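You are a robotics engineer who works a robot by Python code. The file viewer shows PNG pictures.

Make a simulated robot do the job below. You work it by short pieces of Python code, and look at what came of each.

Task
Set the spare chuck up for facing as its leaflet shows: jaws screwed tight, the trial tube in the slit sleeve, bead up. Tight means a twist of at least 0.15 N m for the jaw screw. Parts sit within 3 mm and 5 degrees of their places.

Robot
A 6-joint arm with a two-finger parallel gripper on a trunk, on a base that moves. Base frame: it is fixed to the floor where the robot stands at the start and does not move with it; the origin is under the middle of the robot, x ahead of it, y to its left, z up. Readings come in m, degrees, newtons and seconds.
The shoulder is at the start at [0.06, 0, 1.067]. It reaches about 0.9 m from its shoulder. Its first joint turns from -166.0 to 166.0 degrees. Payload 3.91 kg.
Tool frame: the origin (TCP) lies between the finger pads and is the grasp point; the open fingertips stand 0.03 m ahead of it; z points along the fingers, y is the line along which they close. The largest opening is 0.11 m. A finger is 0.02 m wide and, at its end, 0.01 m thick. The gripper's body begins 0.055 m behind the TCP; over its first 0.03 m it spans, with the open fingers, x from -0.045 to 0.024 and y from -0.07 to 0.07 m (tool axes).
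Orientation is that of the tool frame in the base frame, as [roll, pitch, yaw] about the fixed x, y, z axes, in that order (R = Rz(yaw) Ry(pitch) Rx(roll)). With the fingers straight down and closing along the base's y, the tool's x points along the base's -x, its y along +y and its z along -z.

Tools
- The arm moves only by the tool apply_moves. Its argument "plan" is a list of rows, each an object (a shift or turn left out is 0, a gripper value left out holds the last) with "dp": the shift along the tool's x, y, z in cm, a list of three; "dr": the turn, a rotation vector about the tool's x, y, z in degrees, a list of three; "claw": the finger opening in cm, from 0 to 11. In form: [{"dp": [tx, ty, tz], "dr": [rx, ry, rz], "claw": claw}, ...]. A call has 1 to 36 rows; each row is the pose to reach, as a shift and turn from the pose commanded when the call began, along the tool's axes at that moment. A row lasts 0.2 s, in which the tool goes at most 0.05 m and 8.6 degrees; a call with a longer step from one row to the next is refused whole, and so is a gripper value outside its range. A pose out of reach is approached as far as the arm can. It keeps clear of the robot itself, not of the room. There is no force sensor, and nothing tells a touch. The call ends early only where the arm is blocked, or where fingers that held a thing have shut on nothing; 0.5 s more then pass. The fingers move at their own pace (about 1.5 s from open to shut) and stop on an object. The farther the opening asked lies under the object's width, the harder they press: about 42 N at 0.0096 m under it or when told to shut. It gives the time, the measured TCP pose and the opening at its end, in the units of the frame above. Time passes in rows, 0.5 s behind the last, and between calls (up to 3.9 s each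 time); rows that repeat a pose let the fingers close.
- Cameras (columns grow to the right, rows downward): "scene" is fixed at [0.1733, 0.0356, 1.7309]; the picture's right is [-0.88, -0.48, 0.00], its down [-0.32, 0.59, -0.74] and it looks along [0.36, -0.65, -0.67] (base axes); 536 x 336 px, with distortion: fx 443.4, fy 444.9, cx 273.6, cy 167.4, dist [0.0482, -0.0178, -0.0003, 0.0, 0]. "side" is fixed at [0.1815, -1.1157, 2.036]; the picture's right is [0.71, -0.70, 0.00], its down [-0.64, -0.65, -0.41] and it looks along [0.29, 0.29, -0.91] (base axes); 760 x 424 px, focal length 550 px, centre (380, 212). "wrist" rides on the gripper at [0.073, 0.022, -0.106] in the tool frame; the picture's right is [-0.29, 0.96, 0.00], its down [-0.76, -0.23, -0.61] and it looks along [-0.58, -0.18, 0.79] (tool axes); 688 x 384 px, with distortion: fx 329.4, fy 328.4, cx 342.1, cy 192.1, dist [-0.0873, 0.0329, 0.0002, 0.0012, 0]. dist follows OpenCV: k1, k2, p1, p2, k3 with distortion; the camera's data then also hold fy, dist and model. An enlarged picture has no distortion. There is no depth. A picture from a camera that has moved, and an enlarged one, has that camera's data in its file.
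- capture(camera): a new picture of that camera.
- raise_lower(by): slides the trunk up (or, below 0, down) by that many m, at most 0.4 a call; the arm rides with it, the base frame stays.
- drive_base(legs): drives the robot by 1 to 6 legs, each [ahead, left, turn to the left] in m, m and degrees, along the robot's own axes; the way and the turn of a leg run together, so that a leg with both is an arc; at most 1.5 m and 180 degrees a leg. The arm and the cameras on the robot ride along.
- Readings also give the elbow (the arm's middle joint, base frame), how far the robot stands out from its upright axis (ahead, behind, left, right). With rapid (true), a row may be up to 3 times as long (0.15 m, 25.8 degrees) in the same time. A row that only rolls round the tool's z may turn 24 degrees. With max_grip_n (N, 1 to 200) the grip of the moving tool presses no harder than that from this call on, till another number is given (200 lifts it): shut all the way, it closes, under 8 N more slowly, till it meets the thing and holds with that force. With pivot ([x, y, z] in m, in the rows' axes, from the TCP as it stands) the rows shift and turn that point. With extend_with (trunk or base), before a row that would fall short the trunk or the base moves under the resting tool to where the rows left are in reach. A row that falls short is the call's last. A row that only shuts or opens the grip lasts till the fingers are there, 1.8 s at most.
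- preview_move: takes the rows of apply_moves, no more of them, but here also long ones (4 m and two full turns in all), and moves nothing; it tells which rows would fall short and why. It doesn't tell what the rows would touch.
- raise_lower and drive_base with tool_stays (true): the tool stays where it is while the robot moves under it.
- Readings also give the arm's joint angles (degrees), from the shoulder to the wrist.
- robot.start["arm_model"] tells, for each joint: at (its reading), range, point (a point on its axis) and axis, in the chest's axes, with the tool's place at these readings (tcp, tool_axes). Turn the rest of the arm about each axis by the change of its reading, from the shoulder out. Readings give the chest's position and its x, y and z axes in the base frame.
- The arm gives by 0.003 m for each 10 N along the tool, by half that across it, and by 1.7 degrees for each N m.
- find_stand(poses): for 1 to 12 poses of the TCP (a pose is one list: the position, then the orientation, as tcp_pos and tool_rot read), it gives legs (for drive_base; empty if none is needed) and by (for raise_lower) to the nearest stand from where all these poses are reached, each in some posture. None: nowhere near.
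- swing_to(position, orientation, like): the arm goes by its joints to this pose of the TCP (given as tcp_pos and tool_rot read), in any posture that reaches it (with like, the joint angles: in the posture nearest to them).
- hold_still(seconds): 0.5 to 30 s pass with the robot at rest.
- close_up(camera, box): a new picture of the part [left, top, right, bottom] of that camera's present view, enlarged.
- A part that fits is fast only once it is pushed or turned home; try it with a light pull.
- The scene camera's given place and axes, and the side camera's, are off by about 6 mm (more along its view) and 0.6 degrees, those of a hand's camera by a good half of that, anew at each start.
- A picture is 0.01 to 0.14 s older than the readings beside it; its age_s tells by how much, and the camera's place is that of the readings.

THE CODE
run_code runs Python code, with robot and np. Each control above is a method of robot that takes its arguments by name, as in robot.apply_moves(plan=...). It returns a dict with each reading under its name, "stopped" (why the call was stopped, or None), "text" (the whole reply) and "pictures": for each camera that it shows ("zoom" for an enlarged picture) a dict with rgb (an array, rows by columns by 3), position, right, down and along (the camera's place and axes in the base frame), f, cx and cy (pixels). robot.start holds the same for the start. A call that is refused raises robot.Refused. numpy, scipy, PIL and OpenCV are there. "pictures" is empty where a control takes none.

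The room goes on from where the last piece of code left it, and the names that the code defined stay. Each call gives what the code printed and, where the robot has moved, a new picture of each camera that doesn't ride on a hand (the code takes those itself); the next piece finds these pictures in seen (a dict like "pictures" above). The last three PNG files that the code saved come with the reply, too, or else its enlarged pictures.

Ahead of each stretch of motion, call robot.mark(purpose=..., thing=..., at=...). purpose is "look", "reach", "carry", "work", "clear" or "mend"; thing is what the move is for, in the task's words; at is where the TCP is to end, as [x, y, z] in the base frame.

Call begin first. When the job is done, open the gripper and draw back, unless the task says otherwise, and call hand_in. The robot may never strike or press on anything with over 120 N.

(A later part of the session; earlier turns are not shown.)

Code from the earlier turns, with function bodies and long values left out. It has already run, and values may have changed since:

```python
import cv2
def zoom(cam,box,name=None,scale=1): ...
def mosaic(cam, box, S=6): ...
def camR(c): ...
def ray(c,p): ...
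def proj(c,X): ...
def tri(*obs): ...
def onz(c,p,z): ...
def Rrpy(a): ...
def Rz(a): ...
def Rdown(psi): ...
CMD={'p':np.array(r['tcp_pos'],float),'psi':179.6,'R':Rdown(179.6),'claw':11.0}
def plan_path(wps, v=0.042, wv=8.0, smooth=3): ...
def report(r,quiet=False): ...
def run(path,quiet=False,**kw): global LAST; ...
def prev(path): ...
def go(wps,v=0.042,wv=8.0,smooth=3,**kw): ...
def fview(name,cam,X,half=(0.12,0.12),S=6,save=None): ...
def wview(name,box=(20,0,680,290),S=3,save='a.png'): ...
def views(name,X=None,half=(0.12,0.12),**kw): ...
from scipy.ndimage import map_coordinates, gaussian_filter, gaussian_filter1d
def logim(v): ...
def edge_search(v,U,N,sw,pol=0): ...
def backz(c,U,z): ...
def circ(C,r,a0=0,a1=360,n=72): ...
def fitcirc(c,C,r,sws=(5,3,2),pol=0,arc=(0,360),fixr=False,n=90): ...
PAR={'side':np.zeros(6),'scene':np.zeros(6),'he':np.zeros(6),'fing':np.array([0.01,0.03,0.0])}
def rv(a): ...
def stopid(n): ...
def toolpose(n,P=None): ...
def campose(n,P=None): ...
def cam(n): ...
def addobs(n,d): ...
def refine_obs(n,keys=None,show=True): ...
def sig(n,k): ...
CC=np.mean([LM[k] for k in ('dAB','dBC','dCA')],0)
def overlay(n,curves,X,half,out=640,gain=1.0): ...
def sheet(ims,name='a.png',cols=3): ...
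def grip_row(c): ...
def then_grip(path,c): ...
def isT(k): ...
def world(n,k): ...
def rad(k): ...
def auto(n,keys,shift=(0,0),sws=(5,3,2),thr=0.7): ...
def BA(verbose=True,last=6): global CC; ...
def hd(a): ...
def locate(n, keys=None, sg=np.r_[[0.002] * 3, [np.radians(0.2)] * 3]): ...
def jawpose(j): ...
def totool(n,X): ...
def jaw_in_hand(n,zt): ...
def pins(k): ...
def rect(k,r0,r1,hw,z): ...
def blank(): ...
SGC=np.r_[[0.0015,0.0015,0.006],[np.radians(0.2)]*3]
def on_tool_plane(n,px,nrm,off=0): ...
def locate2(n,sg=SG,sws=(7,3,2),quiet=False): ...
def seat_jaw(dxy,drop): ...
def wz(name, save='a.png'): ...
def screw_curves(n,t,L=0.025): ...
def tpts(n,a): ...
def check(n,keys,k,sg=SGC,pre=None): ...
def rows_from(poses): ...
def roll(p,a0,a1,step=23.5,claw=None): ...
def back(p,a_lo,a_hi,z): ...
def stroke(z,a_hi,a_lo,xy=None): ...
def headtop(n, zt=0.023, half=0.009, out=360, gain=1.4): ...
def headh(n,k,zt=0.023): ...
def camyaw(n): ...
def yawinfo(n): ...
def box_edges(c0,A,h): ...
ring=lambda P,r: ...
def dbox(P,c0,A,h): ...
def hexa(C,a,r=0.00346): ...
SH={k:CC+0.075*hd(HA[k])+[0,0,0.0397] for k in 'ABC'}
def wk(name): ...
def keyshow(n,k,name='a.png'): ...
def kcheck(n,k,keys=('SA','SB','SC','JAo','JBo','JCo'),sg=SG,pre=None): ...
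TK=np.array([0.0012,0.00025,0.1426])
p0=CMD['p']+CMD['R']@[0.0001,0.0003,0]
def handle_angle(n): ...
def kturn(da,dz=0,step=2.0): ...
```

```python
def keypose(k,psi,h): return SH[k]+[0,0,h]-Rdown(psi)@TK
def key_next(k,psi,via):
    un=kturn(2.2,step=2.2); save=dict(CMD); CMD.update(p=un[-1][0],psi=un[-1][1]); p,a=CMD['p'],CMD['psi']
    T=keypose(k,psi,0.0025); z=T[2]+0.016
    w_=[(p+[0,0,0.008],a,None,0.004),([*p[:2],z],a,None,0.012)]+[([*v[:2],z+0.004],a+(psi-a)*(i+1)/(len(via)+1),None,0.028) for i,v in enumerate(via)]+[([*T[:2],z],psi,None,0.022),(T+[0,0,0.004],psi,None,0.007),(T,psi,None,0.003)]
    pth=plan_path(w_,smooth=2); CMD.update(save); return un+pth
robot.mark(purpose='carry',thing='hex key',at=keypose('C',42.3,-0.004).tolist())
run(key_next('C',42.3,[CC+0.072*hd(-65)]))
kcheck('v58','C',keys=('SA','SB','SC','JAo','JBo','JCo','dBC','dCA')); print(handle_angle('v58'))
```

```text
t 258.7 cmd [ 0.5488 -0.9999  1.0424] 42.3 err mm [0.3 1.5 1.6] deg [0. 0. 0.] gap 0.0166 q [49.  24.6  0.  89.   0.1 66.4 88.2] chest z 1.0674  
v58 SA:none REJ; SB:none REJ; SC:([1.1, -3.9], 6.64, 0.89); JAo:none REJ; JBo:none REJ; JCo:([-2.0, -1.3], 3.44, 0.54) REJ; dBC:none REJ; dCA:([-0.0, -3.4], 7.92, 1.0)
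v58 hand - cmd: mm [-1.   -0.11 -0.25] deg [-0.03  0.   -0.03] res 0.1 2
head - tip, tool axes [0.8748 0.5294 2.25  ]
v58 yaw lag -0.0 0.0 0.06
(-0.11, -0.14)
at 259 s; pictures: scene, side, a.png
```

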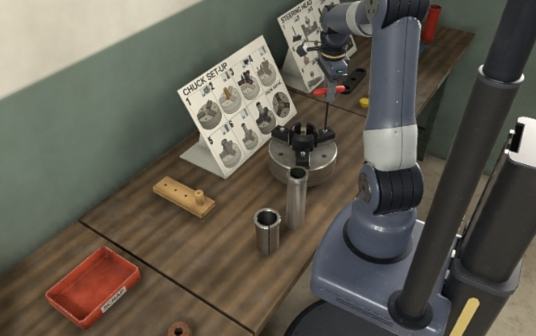

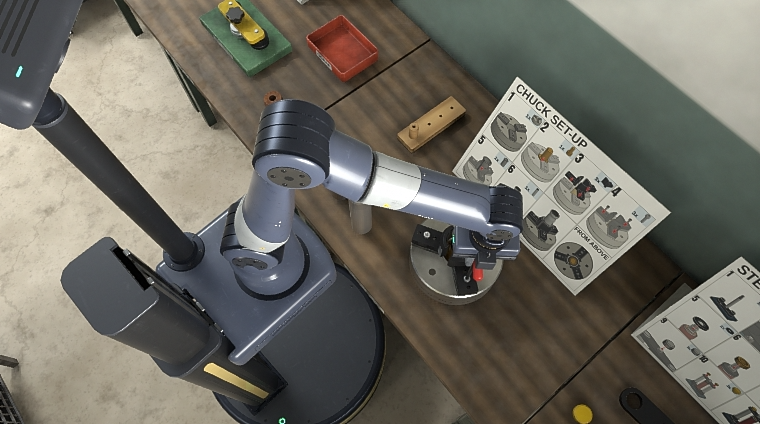

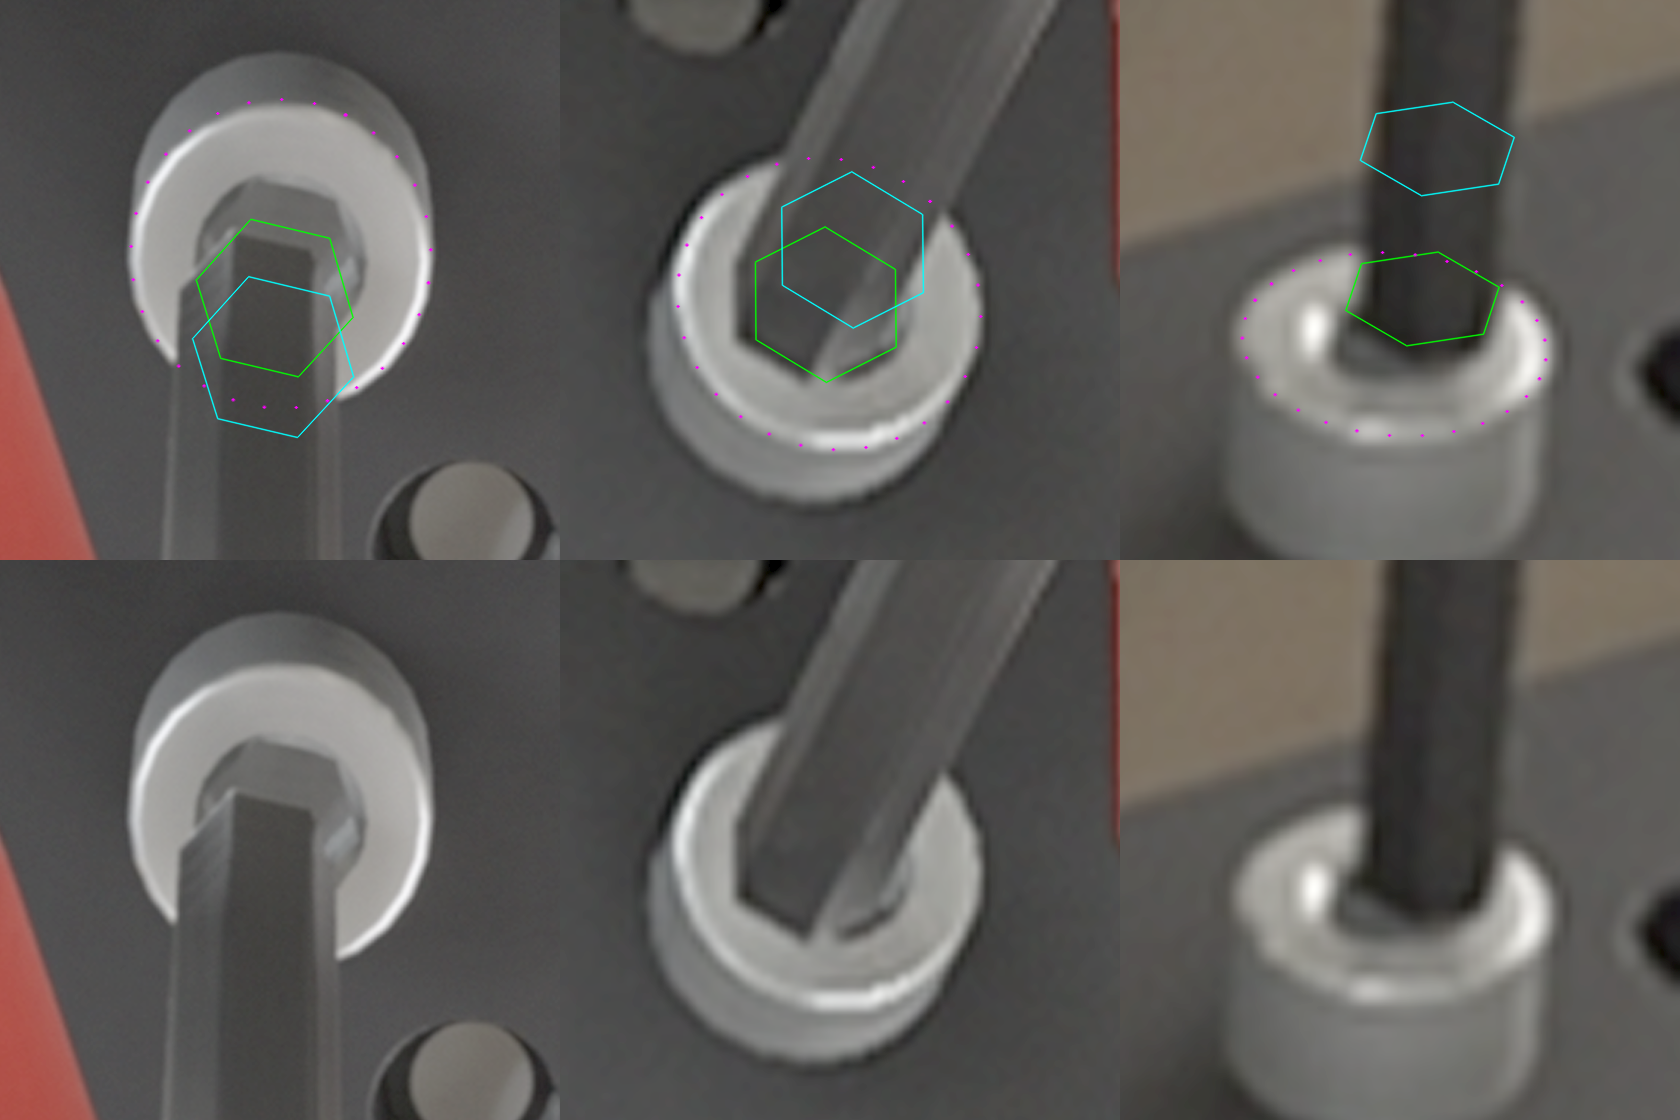

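```python
TK=np.array([0.00094,-0.0006,0.1426])
go([(CMD['p']+CMD['R']@[0.001,0.0012,0.0008],42.3,None,0.001)],smooth=1)
kcheck('v59','C',keys=('SC','dCA'),pre=PAR['pose:v58'])
```

```text
t 259.6 cmd [ 0.5504 -1.0001  1.0416] 42.3 err mm [ 1.3 -0.2  1.1] deg [0.07 0.07 0.1 ] gap 0.0166 q [48.9 24.9  0.  88.8  0.1 66.4 88.4] chest z 1.0674  
v59 SC:([-1.3, 1.0], 6.63, 0.9); dCA:([-1.1, 0.8], 7.92, 1.0)
v59 hand - cmd: mm [-0.63 -0.29 -0.23] deg [-0.04  0.   -0.01] res 0.1 2
head - tip, tool axes [-0.0053 -0.1985  1.4667]
v59 yaw lag -0.03 0.1 -0.04
at 260 s; pictures: scene, side, a.png
```

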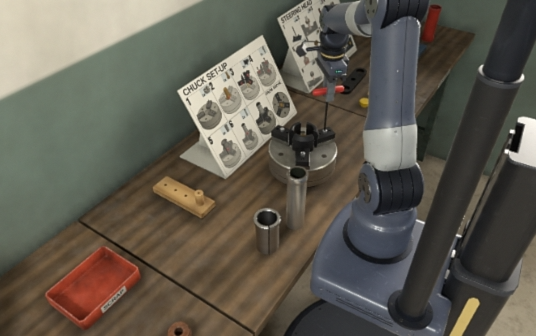

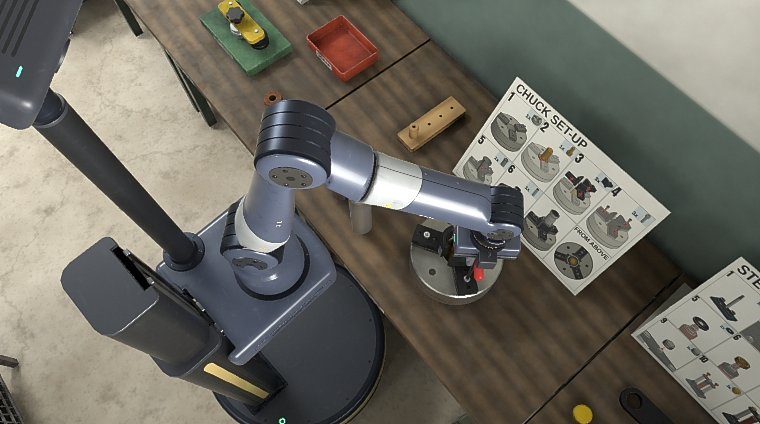

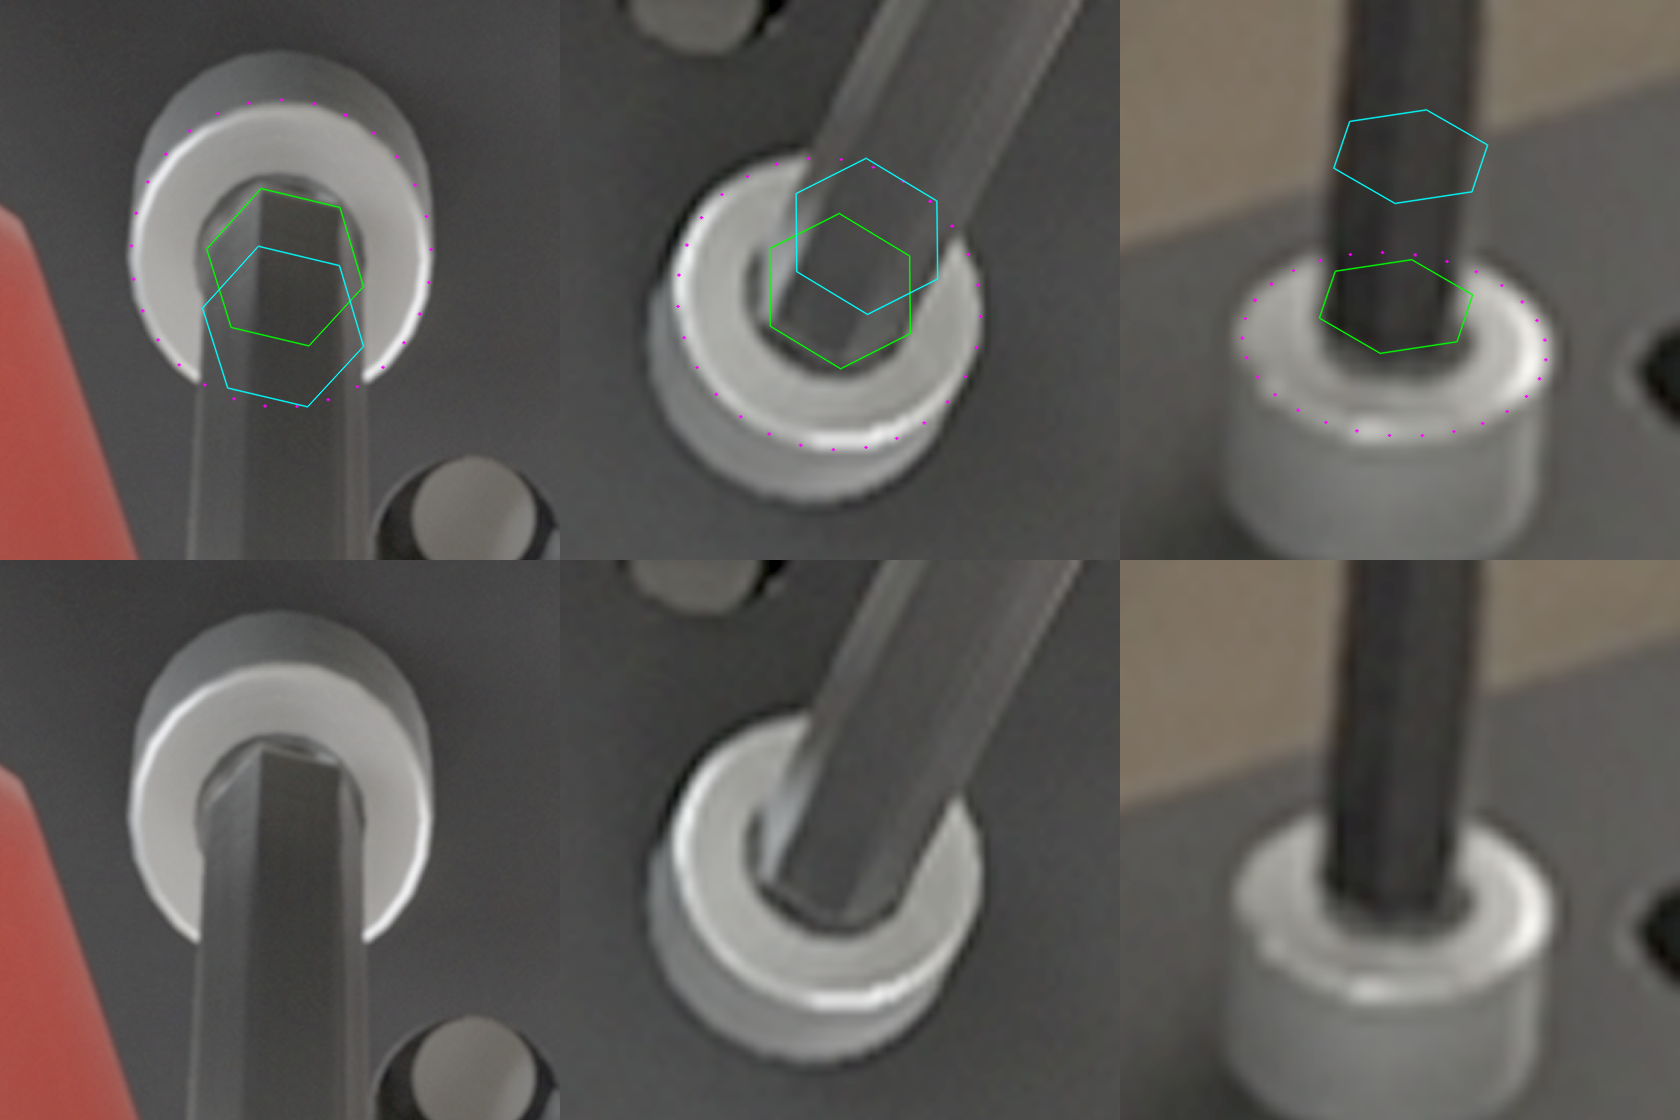

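```python
robot.mark(purpose='work',thing='right jaw screw',at=(CMD['p']-[0,0,0.0063]).tolist())
go([(CMD['p']-[0,0,0.006],42.3,None,0.0018)],smooth=1)
kcheck('v60','C',keys=('SC','dCA'),sg=SGC,pre=PAR['pose:v59'])
depth=-(totool('v60',SH['C'])-TK)[2]
if depth>0.003:
    run(kturn(-11,0.0004)); kcheck('v61','C',keys=('SC','dCA'),sg=np.r_[SGC[:5],0.03],pre=PAR['pose:v60']+[0,0,0,0,0,0.012]); print(handle_angle('v61'))
```

```text
t 260.8 cmd [ 0.5504 -1.0001  1.0356] 42.3 err mm [0.9 0.1 1.7] deg [0.01 0.14 0.1 ] gap 0.0166 q [48.8 25.3  0.  89.2  0.  65.6 88.4] chest z 1.0674  
v60 SC:([0.9, -1.4], 6.61, 0.88); dCA:([1.4, -1.3], 7.89, 1.0)
v60 hand - cmd: mm [-0.74 -0.19  0.52] deg [-0.02  0.03  0.01] res 0.0 2
head - tip, tool axes [ 0.0207  0.0245 -3.7777]
v60 yaw lag 0.0 0.1 0.1
t 262.3 cmd [ 0.5502 -1.0001  1.0352] 31.3 err mm [0.6 0.4 2.1] deg [0.08 0.05 1.1 ] gap 0.0166 q [48.9 25.2  0.  89.3  0.  65.5 98.4] chest z 1.0674  
v61 SC:([0.8, -1.2], 6.61, 0.89); dCA:([0.1, -2.9], 7.9, 1.0)
v61 hand - cmd: mm [-0.96 -0.08  0.72] deg [-0.02  0.04  1.09] res 0.0 2
head - tip, tool axes [ 0.1868  0.2665 -3.9803]
v61 yaw lag 1.06 1.1 1.0
(0.03, -0.19)
at 262 s; pictures: scene, side, a.png
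```

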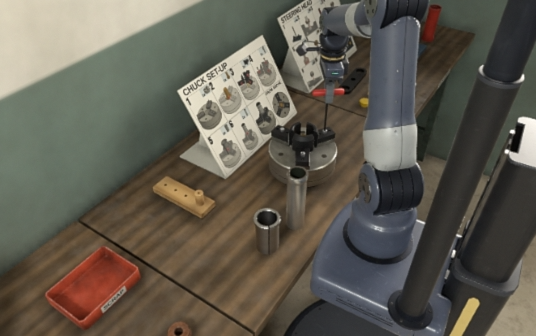

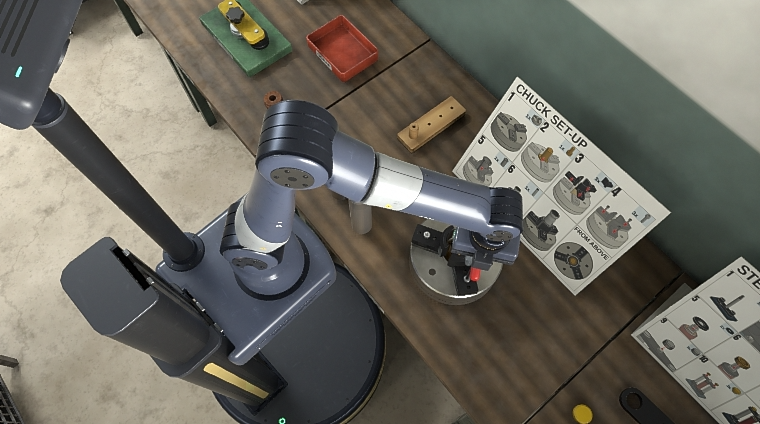

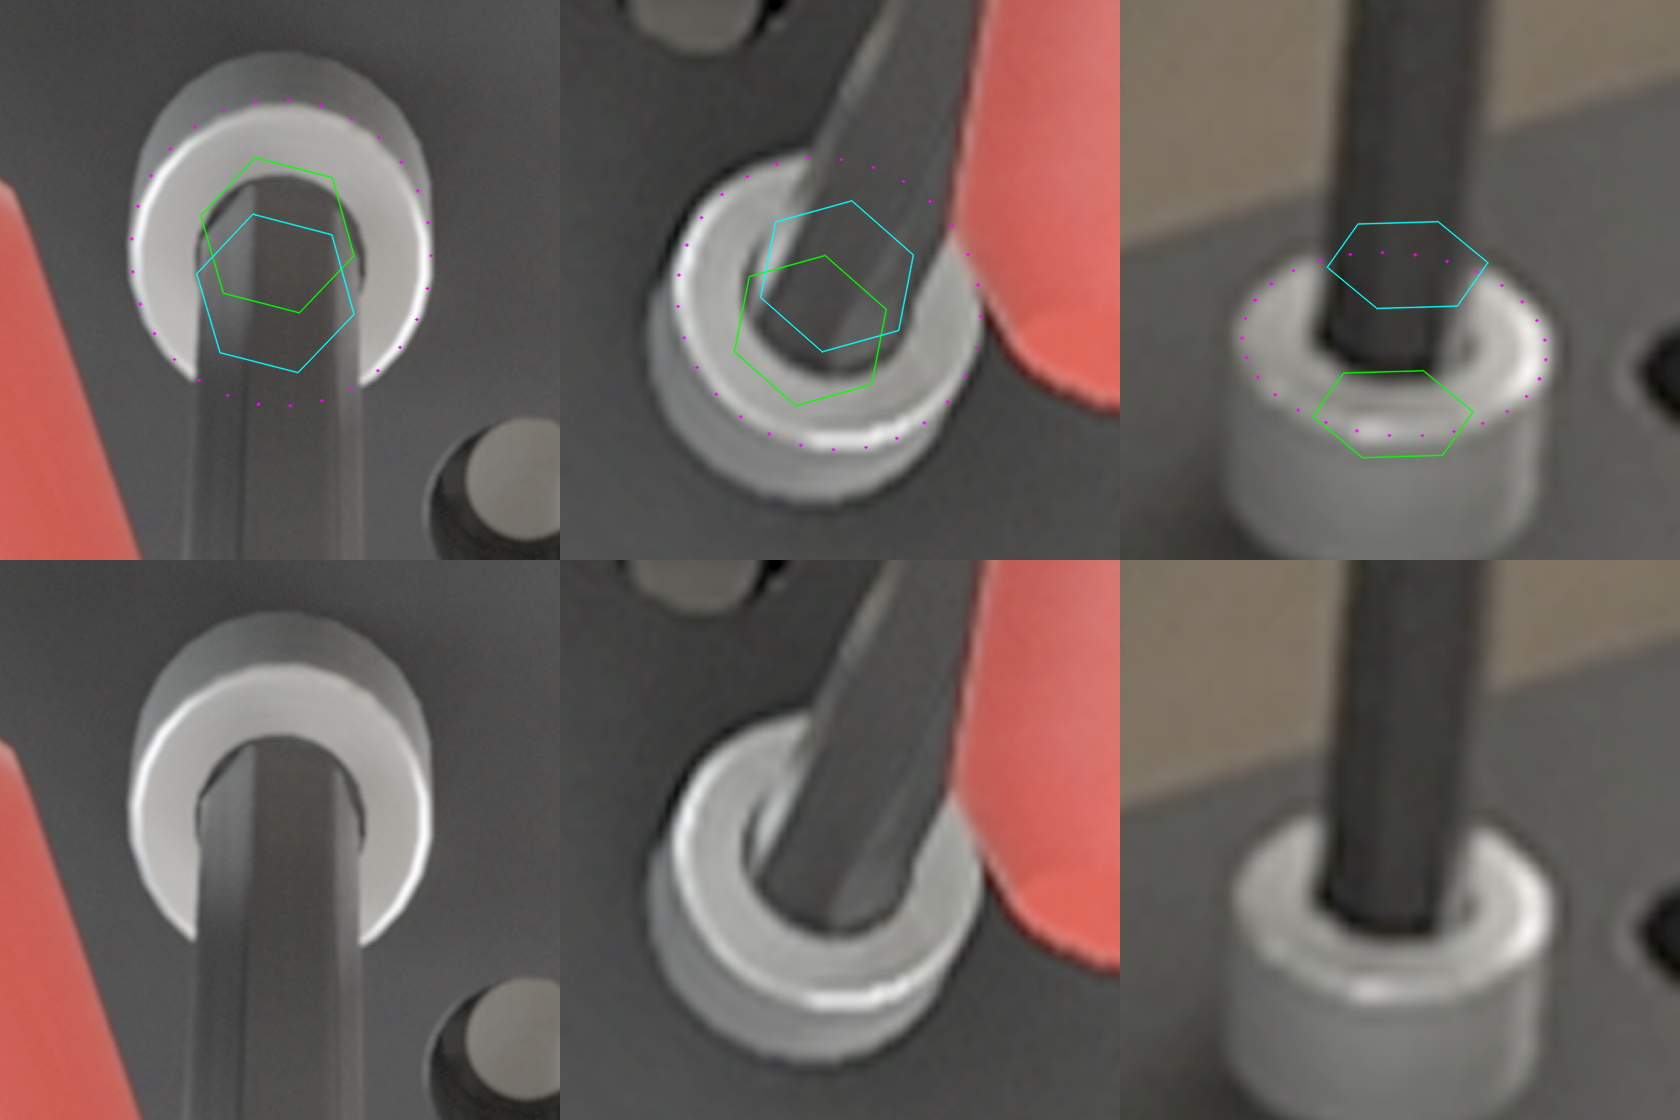

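```python
robot.mark(purpose='carry',thing='hex key',at=keypose('A',61,-0.004).tolist())
run(key_next('A',61,[CC+0.072*hd(175)]))
kcheck('v62','A',keys=('SA','SB','SC','JAo','JBo','dAB','dCA')); print(handle_angle('v62'))
```

```text
t 265.8 cmd [ 0.5616 -0.871   1.0424] 61.0 err mm [-0.3  2.6  1.2] deg [-0.01 -0.22  0.2 ] gap 0.0166 q [ 33.2  13.6   0.  103.3   0.2  62.9  85.2] chest z 1.0674  
v62 SA:([2.9, 1.1], 6.63, 0.88); SB:([1.2, 1.9], 6.59, 0.96); SC:([1.0, 0.1], 6.55, 0.92); JAo:([3.4, -2.5], 3.99, 0.61) REJ; JBo:([1.3, 1.7], 4.21, 0.66); dAB:none REJ; dCA:([2.9, 1.1], 8.29, 0.63)
v62 hand - cmd: mm [-0.    0.58  0.77] deg [ 0.11  0.04 -0.02] res 2.8 5
head - tip, tool axes [-0.6923  0.514   3.2711]
v62 yaw lag 0.05 0.2 0.11
(-0.12, -0.18)
at 266 s; pictures: scene, side, a.png
```

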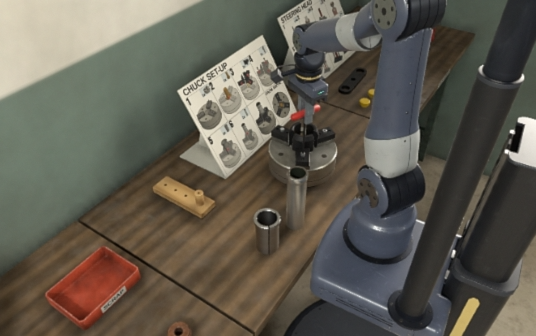

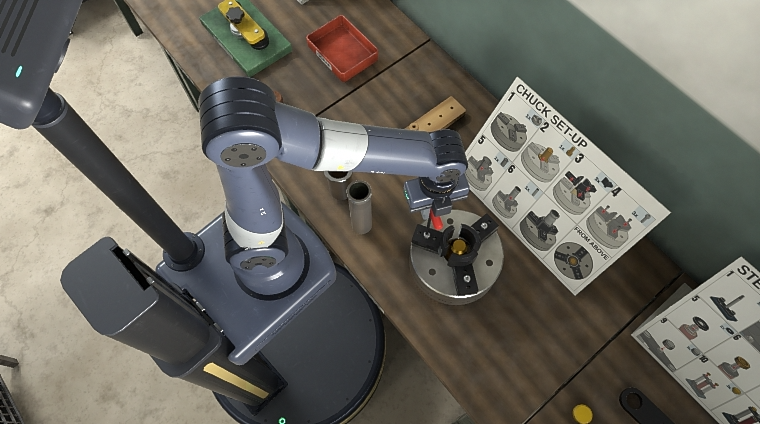

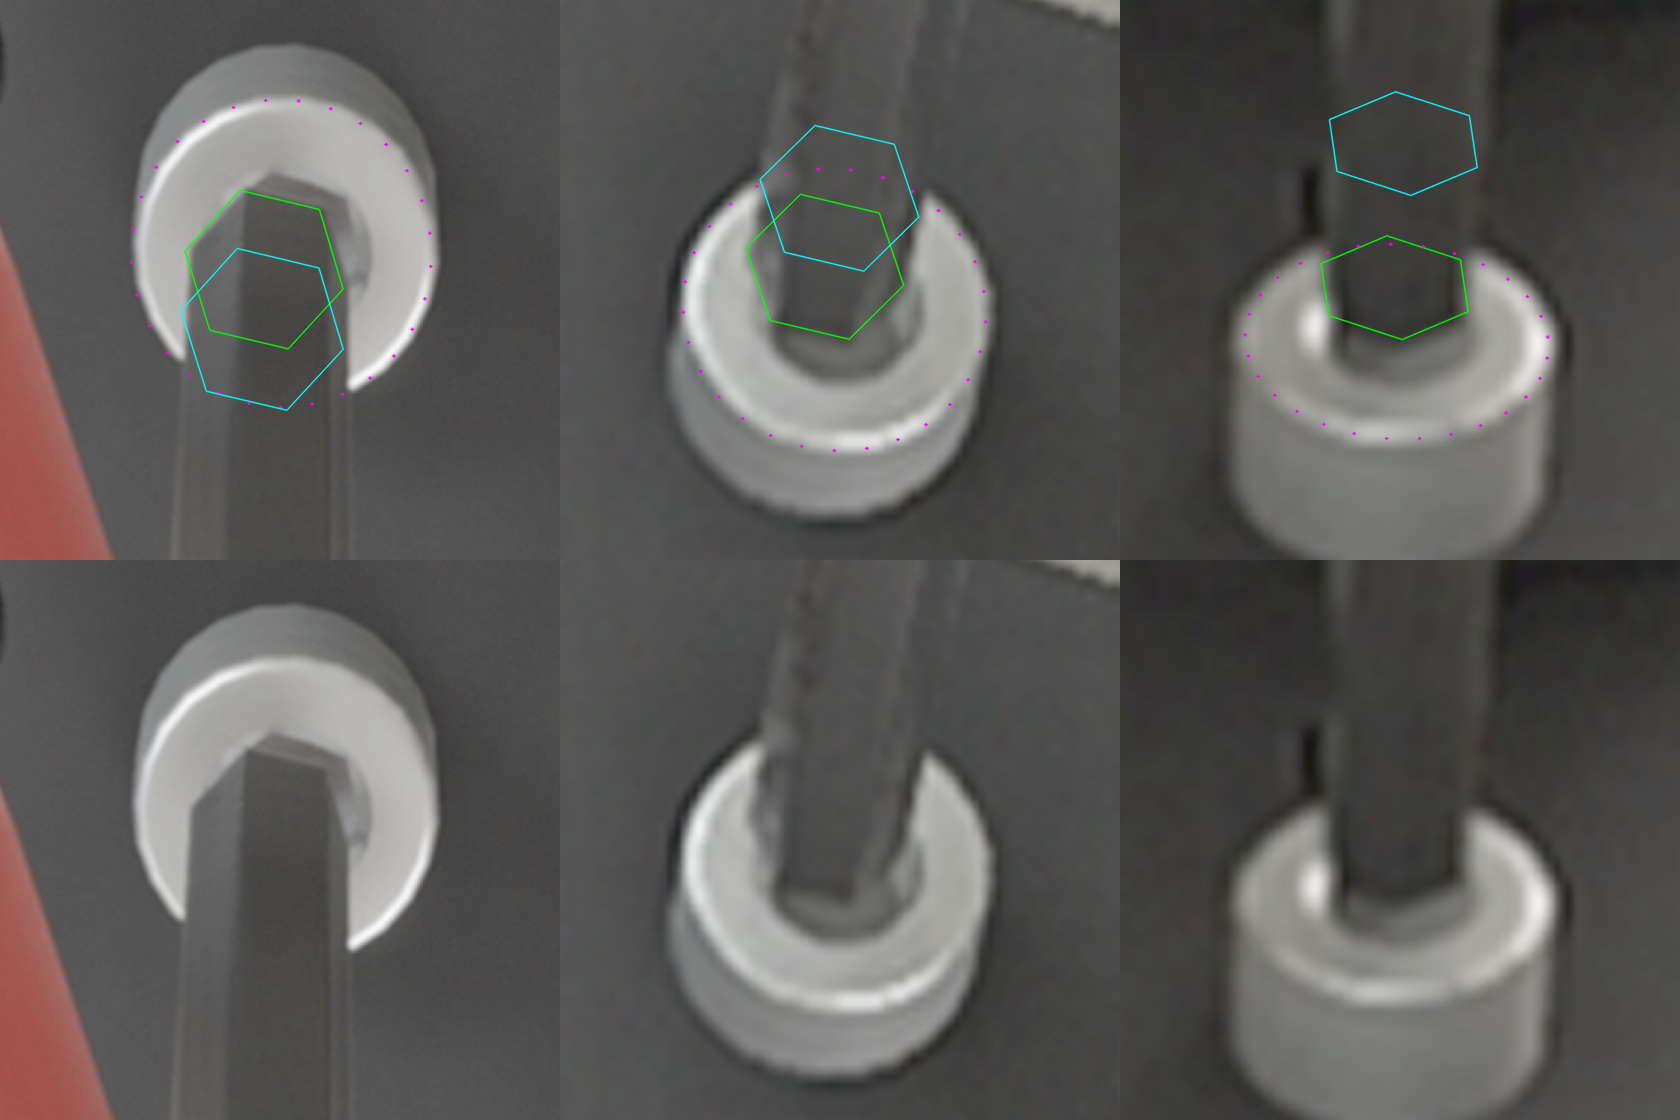

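```python
def topview(n,C,half=0.006,out=540,psi=90):
    c=cam(n); s=np.linspace(-half,half,out); Y,X=np.meshgrid(s,-s)
    U=proj(c,C+np.c_[X.ravel(),Y.ravel(),np.zeros(X.size)]@Rdown(psi).T).reshape(out,out,2).astype(np.float32)
    im=cv2.remap(c['rgb'],U[...,0],U[...,1],cv2.INTER_CUBIC).astype(float); lo,hi=np.percentile(im,[1,99])
    return np.clip((im-lo)/(hi-lo)*240+10,0,255).astype(np.uint8)
sheet([topview(n,SH['A'],psi=61) for n in ('v62_k','v53','h_side')]+[topview('v58_k',SH['C'],psi=42.3),topview('v53_k',SH['B'],psi=80.9),topview('v55',SH['A'],psi=61)])
```

```text
at 266 s; pictures: a.png
```

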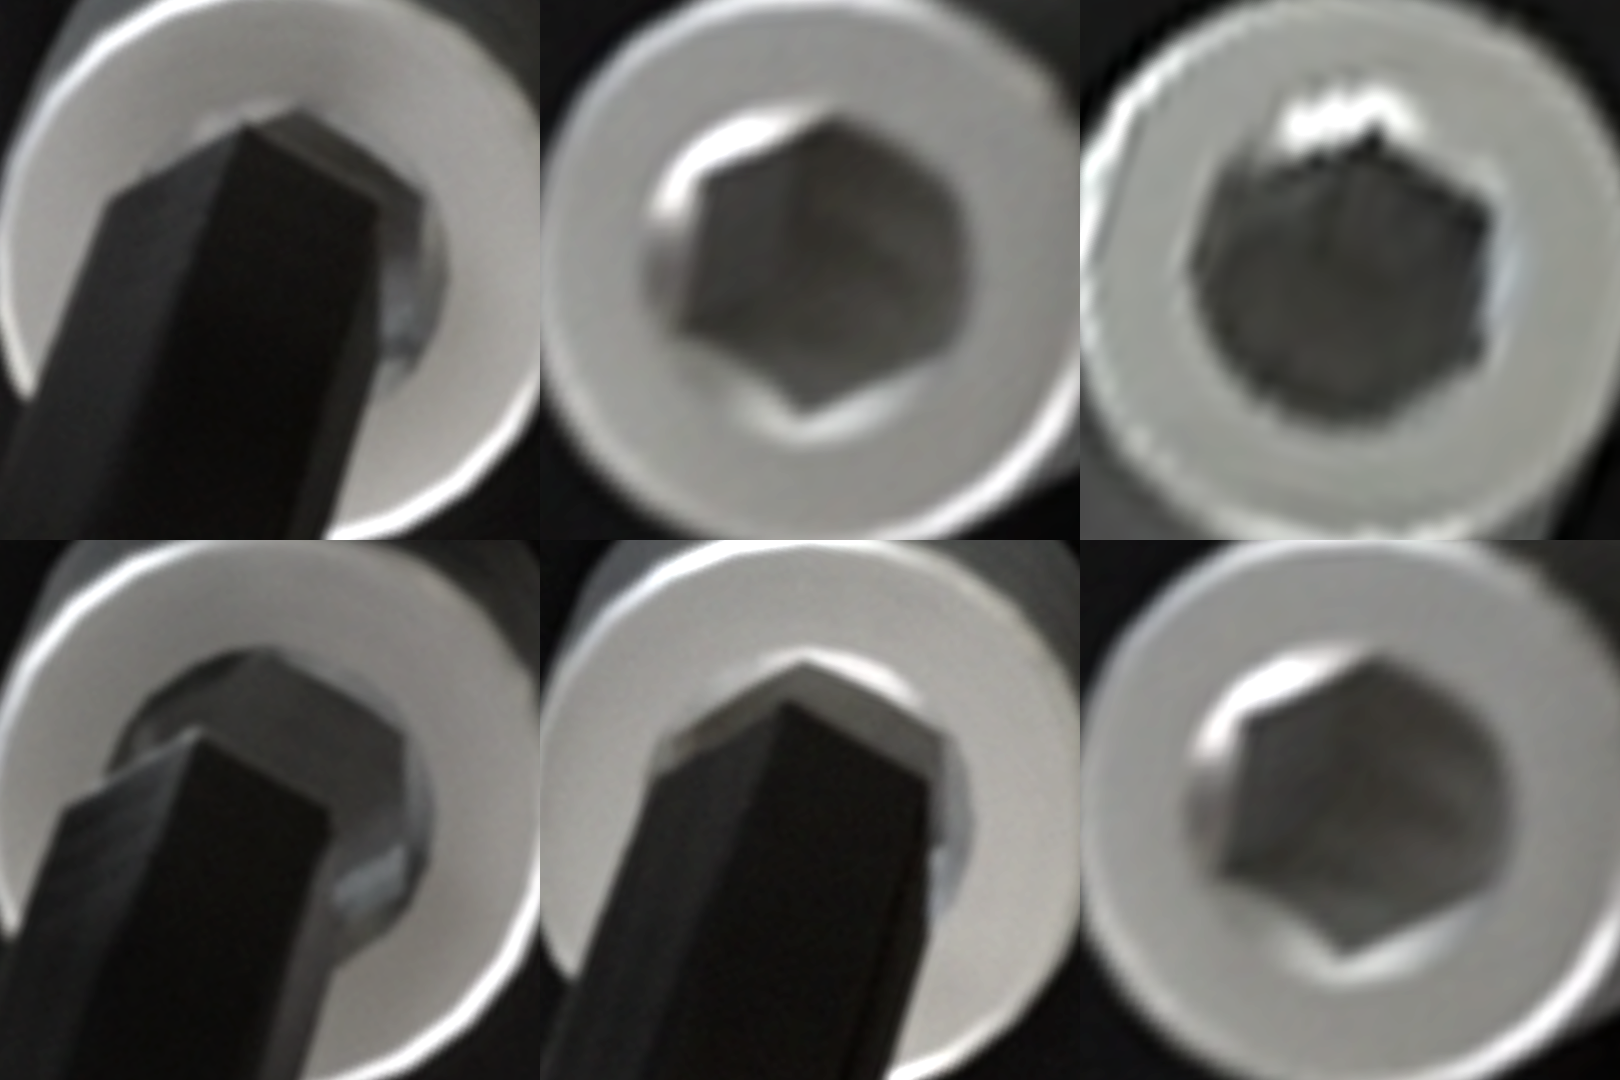

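```python
TK=np.array([0.0009,-0.00035,0.1426])
tip=CMD['p']+CMD['R']@(TK+[-0.0005,0.0005,0.0017])
go([(tip-Rdown(55.5)@TK,55.5,None,0.001)],smooth=1)
kcheck('v63','A',keys=('SA','SB','SC','JBo'),pre=PAR['pose:v62'])
```

```text
t 266.8 cmd [ 0.5617 -0.8717  1.0407] 55.5 err mm [1.4 1.5 2.4] deg [ 0.17 -0.11  0.2 ] gap 0.0166 q [ 33.4  14.    0.  103.2   0.2  62.7  90.4] chest z 1.0674  
v63 SA:([-5.5, -2.0], 6.65, 0.91); SB:([-5.5, 0.1], 6.59, 0.8); SC:([-6.2, -0.8], 6.55, 0.91); JBo:none REJ
v63 hand - cmd: mm [ 0.43 -0.33  0.6 ] deg [-0.08  0.04  0.24] res 0.7 3
head - tip, tool axes [ 0.7183 -1.3563  1.394 ]
v63 yaw lag 0.25 0.2 0.21
at 267 s; pictures: scene, side, a.png
```

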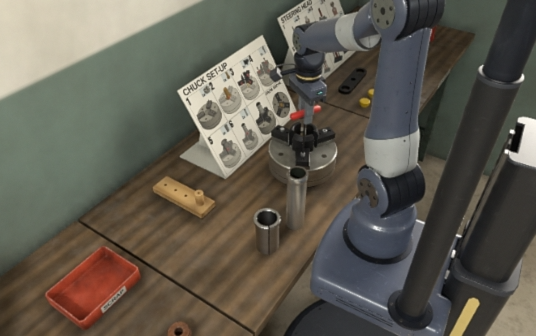

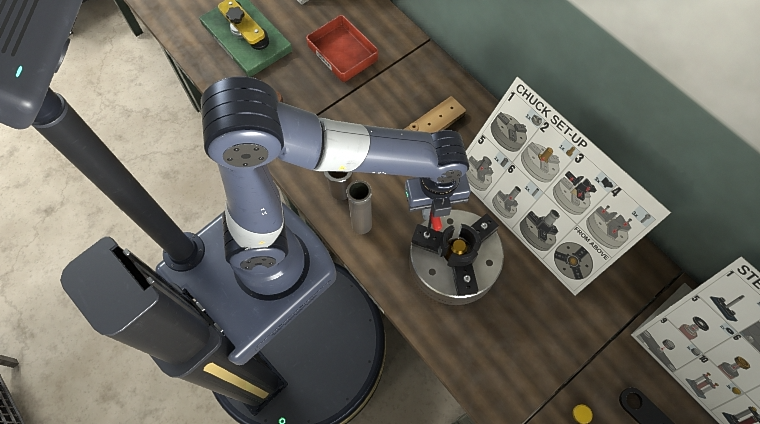

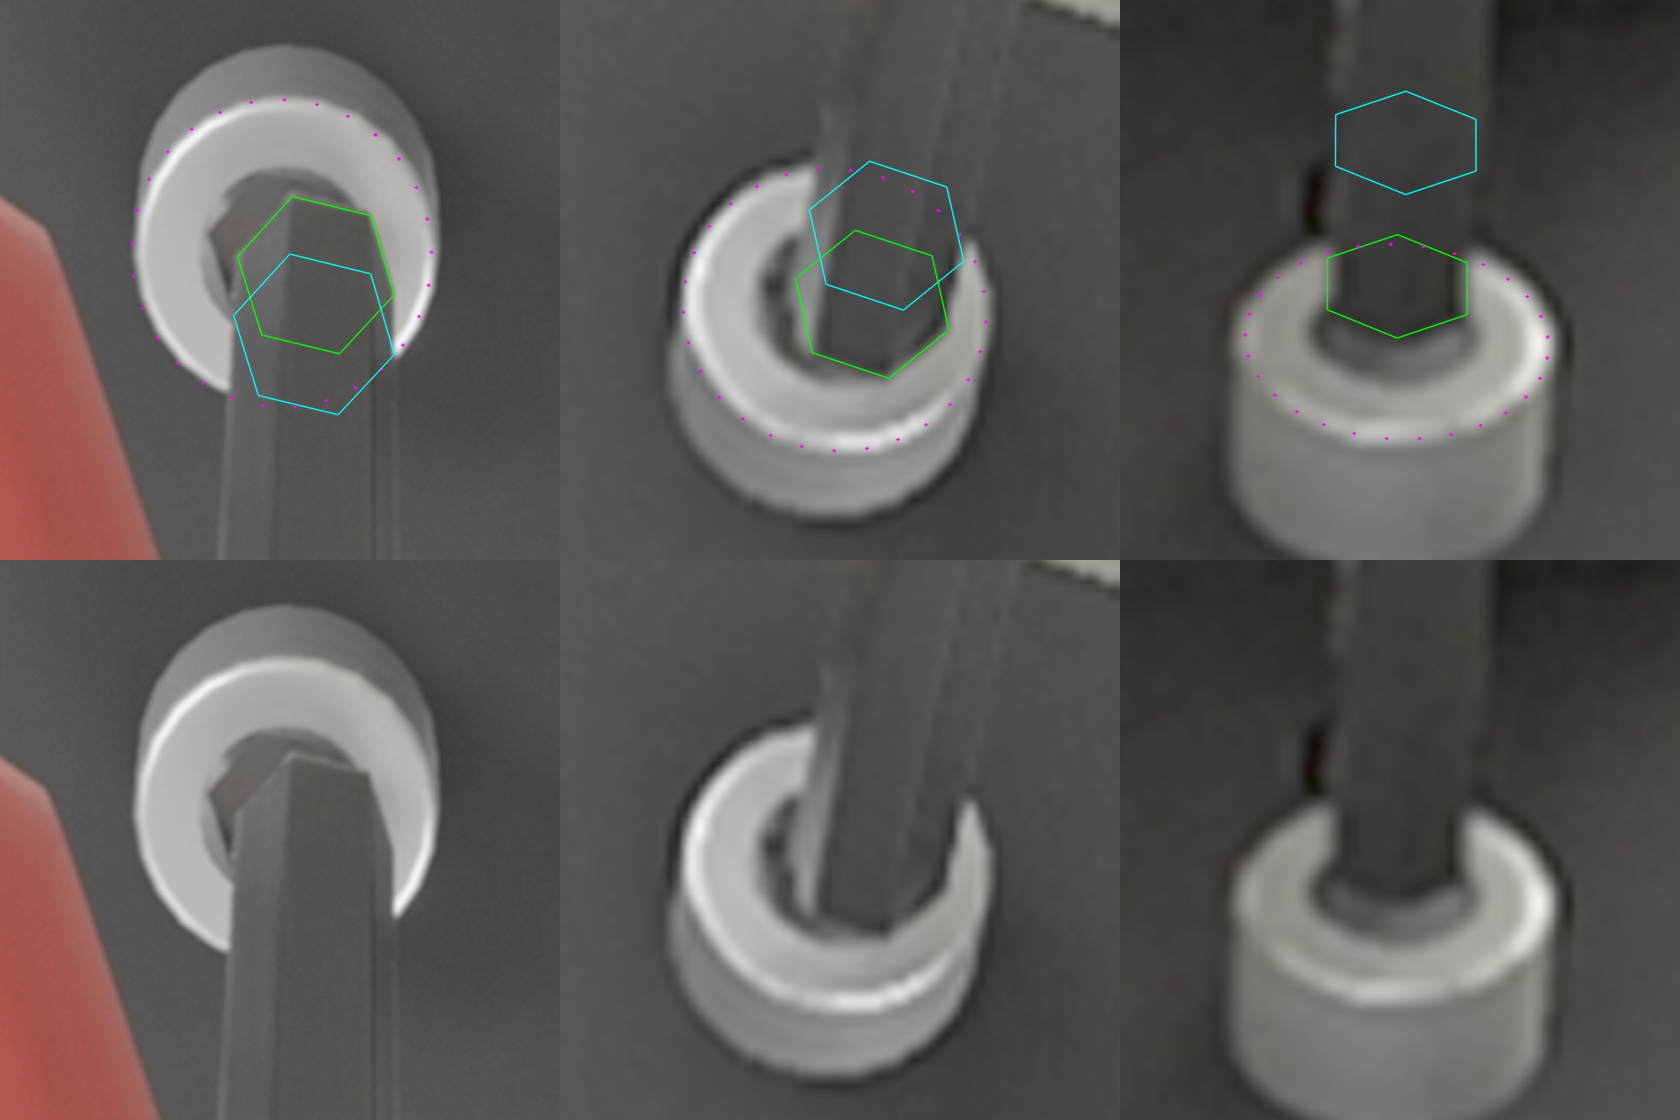

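```python
go([(CMD['p']+CMD['R']@[0.0004,-0.00065,0.0002],55.5,None,0.0005)],smooth=1)
kcheck('v64','A',keys=('SA','SB','SC'),pre=PAR['pose:v63'])
```

```text
t 267.5 cmd [ 0.5614 -0.871   1.0405] 55.5 err mm [1.5 1.  2.6] deg [ 0.17 -0.11  0.2 ] gap 0.0166 q [ 33.4  14.    0.  103.2   0.2  62.7  90.4] chest z 1.0674  
v64 SA:([-1.5, -1.1], 6.64, 0.9); SB:([-1.6, -0.7], 6.59, 0.82); SC:([-1.8, -0.7], 6.57, 0.91)
v64 hand - cmd: mm [ 0.48 -0.73  0.69] deg [-0.1   0.04  0.3 ] res 0.8 3
head - tip, tool axes [ 0.6635 -1.0085  1.2892]
v64 yaw lag 0.31 0.2 0.21
at 268 s; pictures: scene, side, a.png
```

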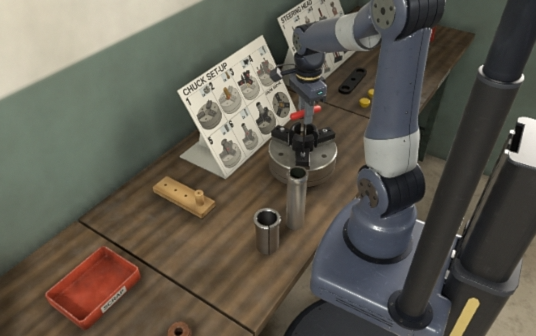

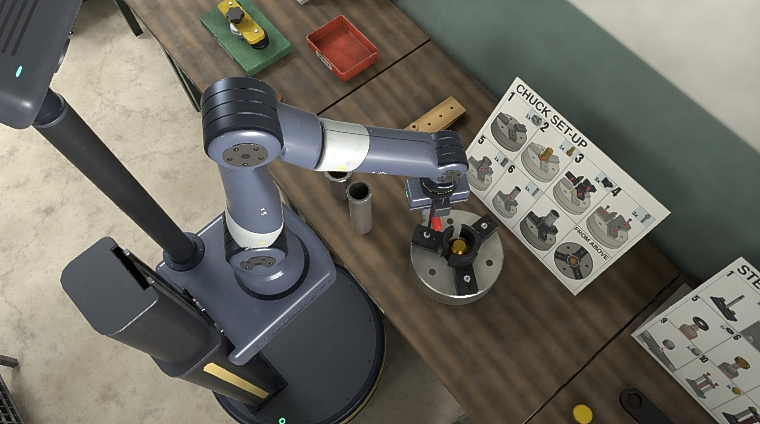

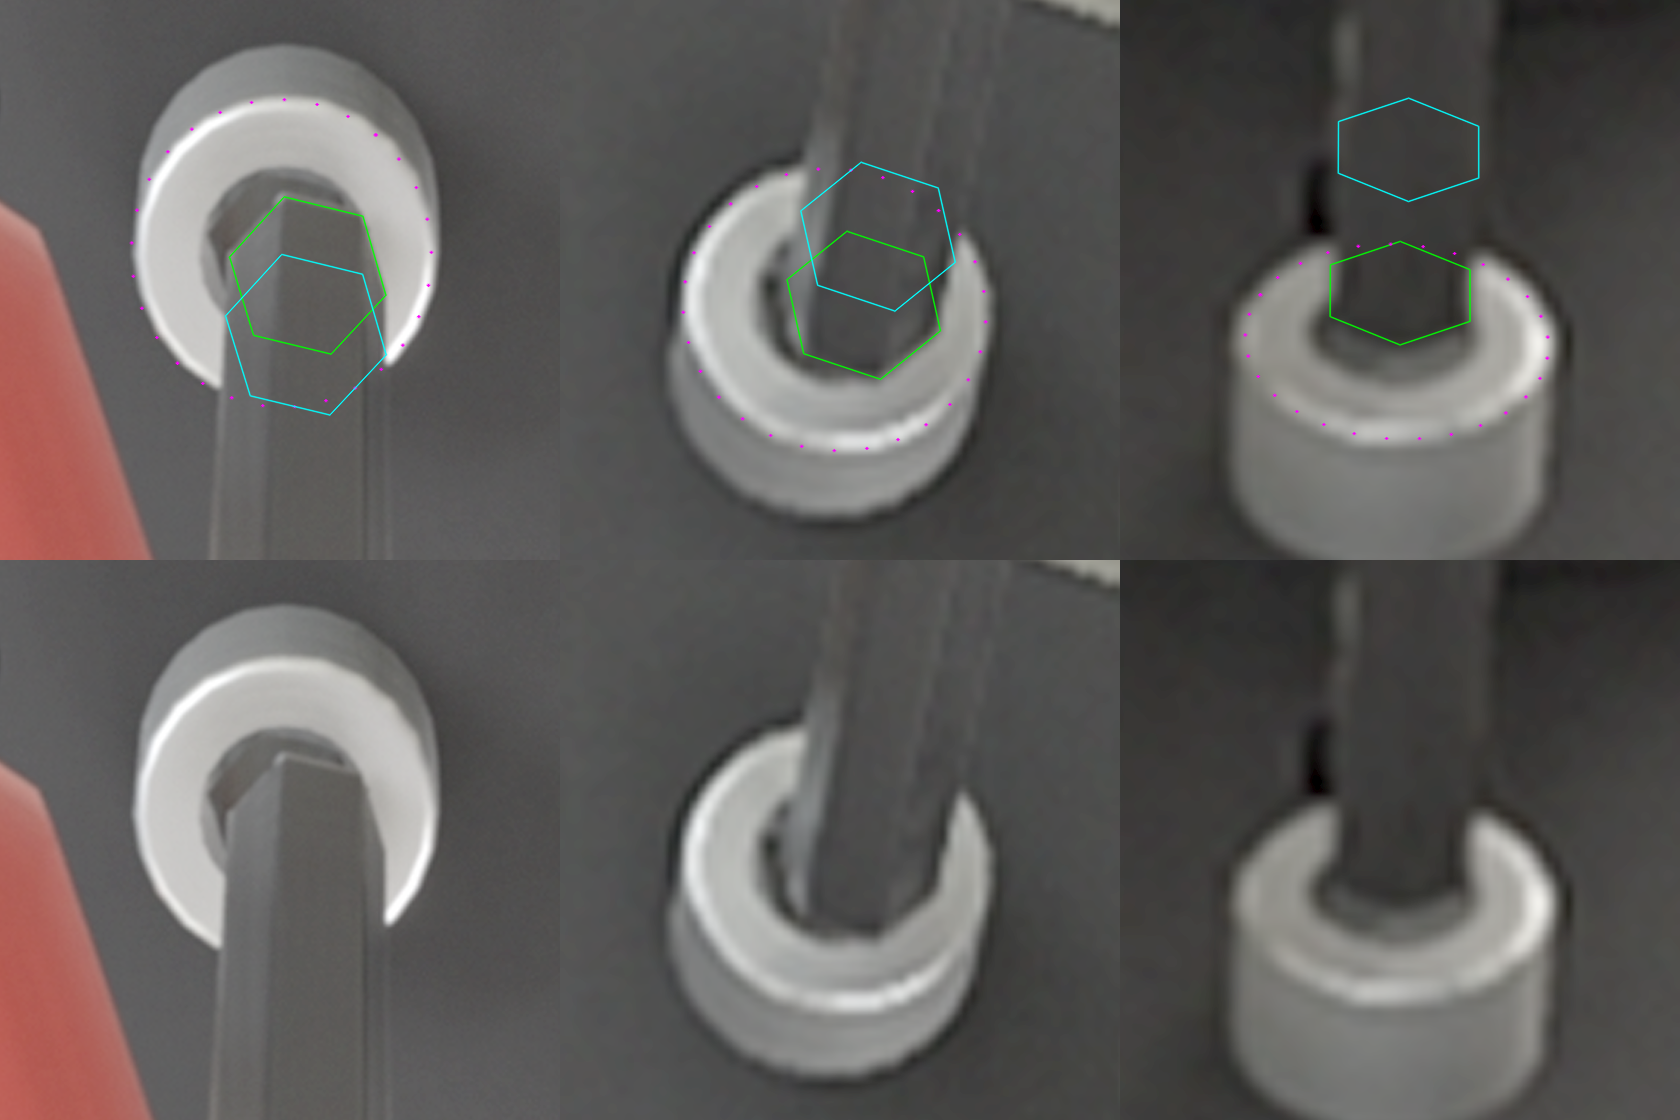

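```python
go([(CMD['p']+CMD['R']@[0.0006,-0.00065,0.0001],55.5,None,0.0005)],smooth=1)
kcheck('v65','A',keys=('SA','SB','SC'),pre=PAR['pose:v64'])
```

```text
t 268.2 cmd [ 0.5612 -0.8701  1.0404] 55.5 err mm [0.9 0.8 2.6] deg [ 0.17 -0.11  0.2 ] gap 0.0166 q [ 33.1  13.7   0.  103.5   0.2  62.7  90.6] chest z 1.0674  
v65 SA:([3.9, 1.5], 6.65, 0.87); SB:([3.0, 1.8], 6.58, 0.98); SC:([2.4, 0.5], 6.56, 0.92)
v65 hand - cmd: mm [0.29 0.25 1.  ] deg [-0.09  0.06  0.28] res 0.9 3
head - tip, tool axes [-0.6183  0.3931  1.5034]
v65 yaw lag 0.25 0.2 0.31
at 268 s; pictures: scene, side, a.png
```

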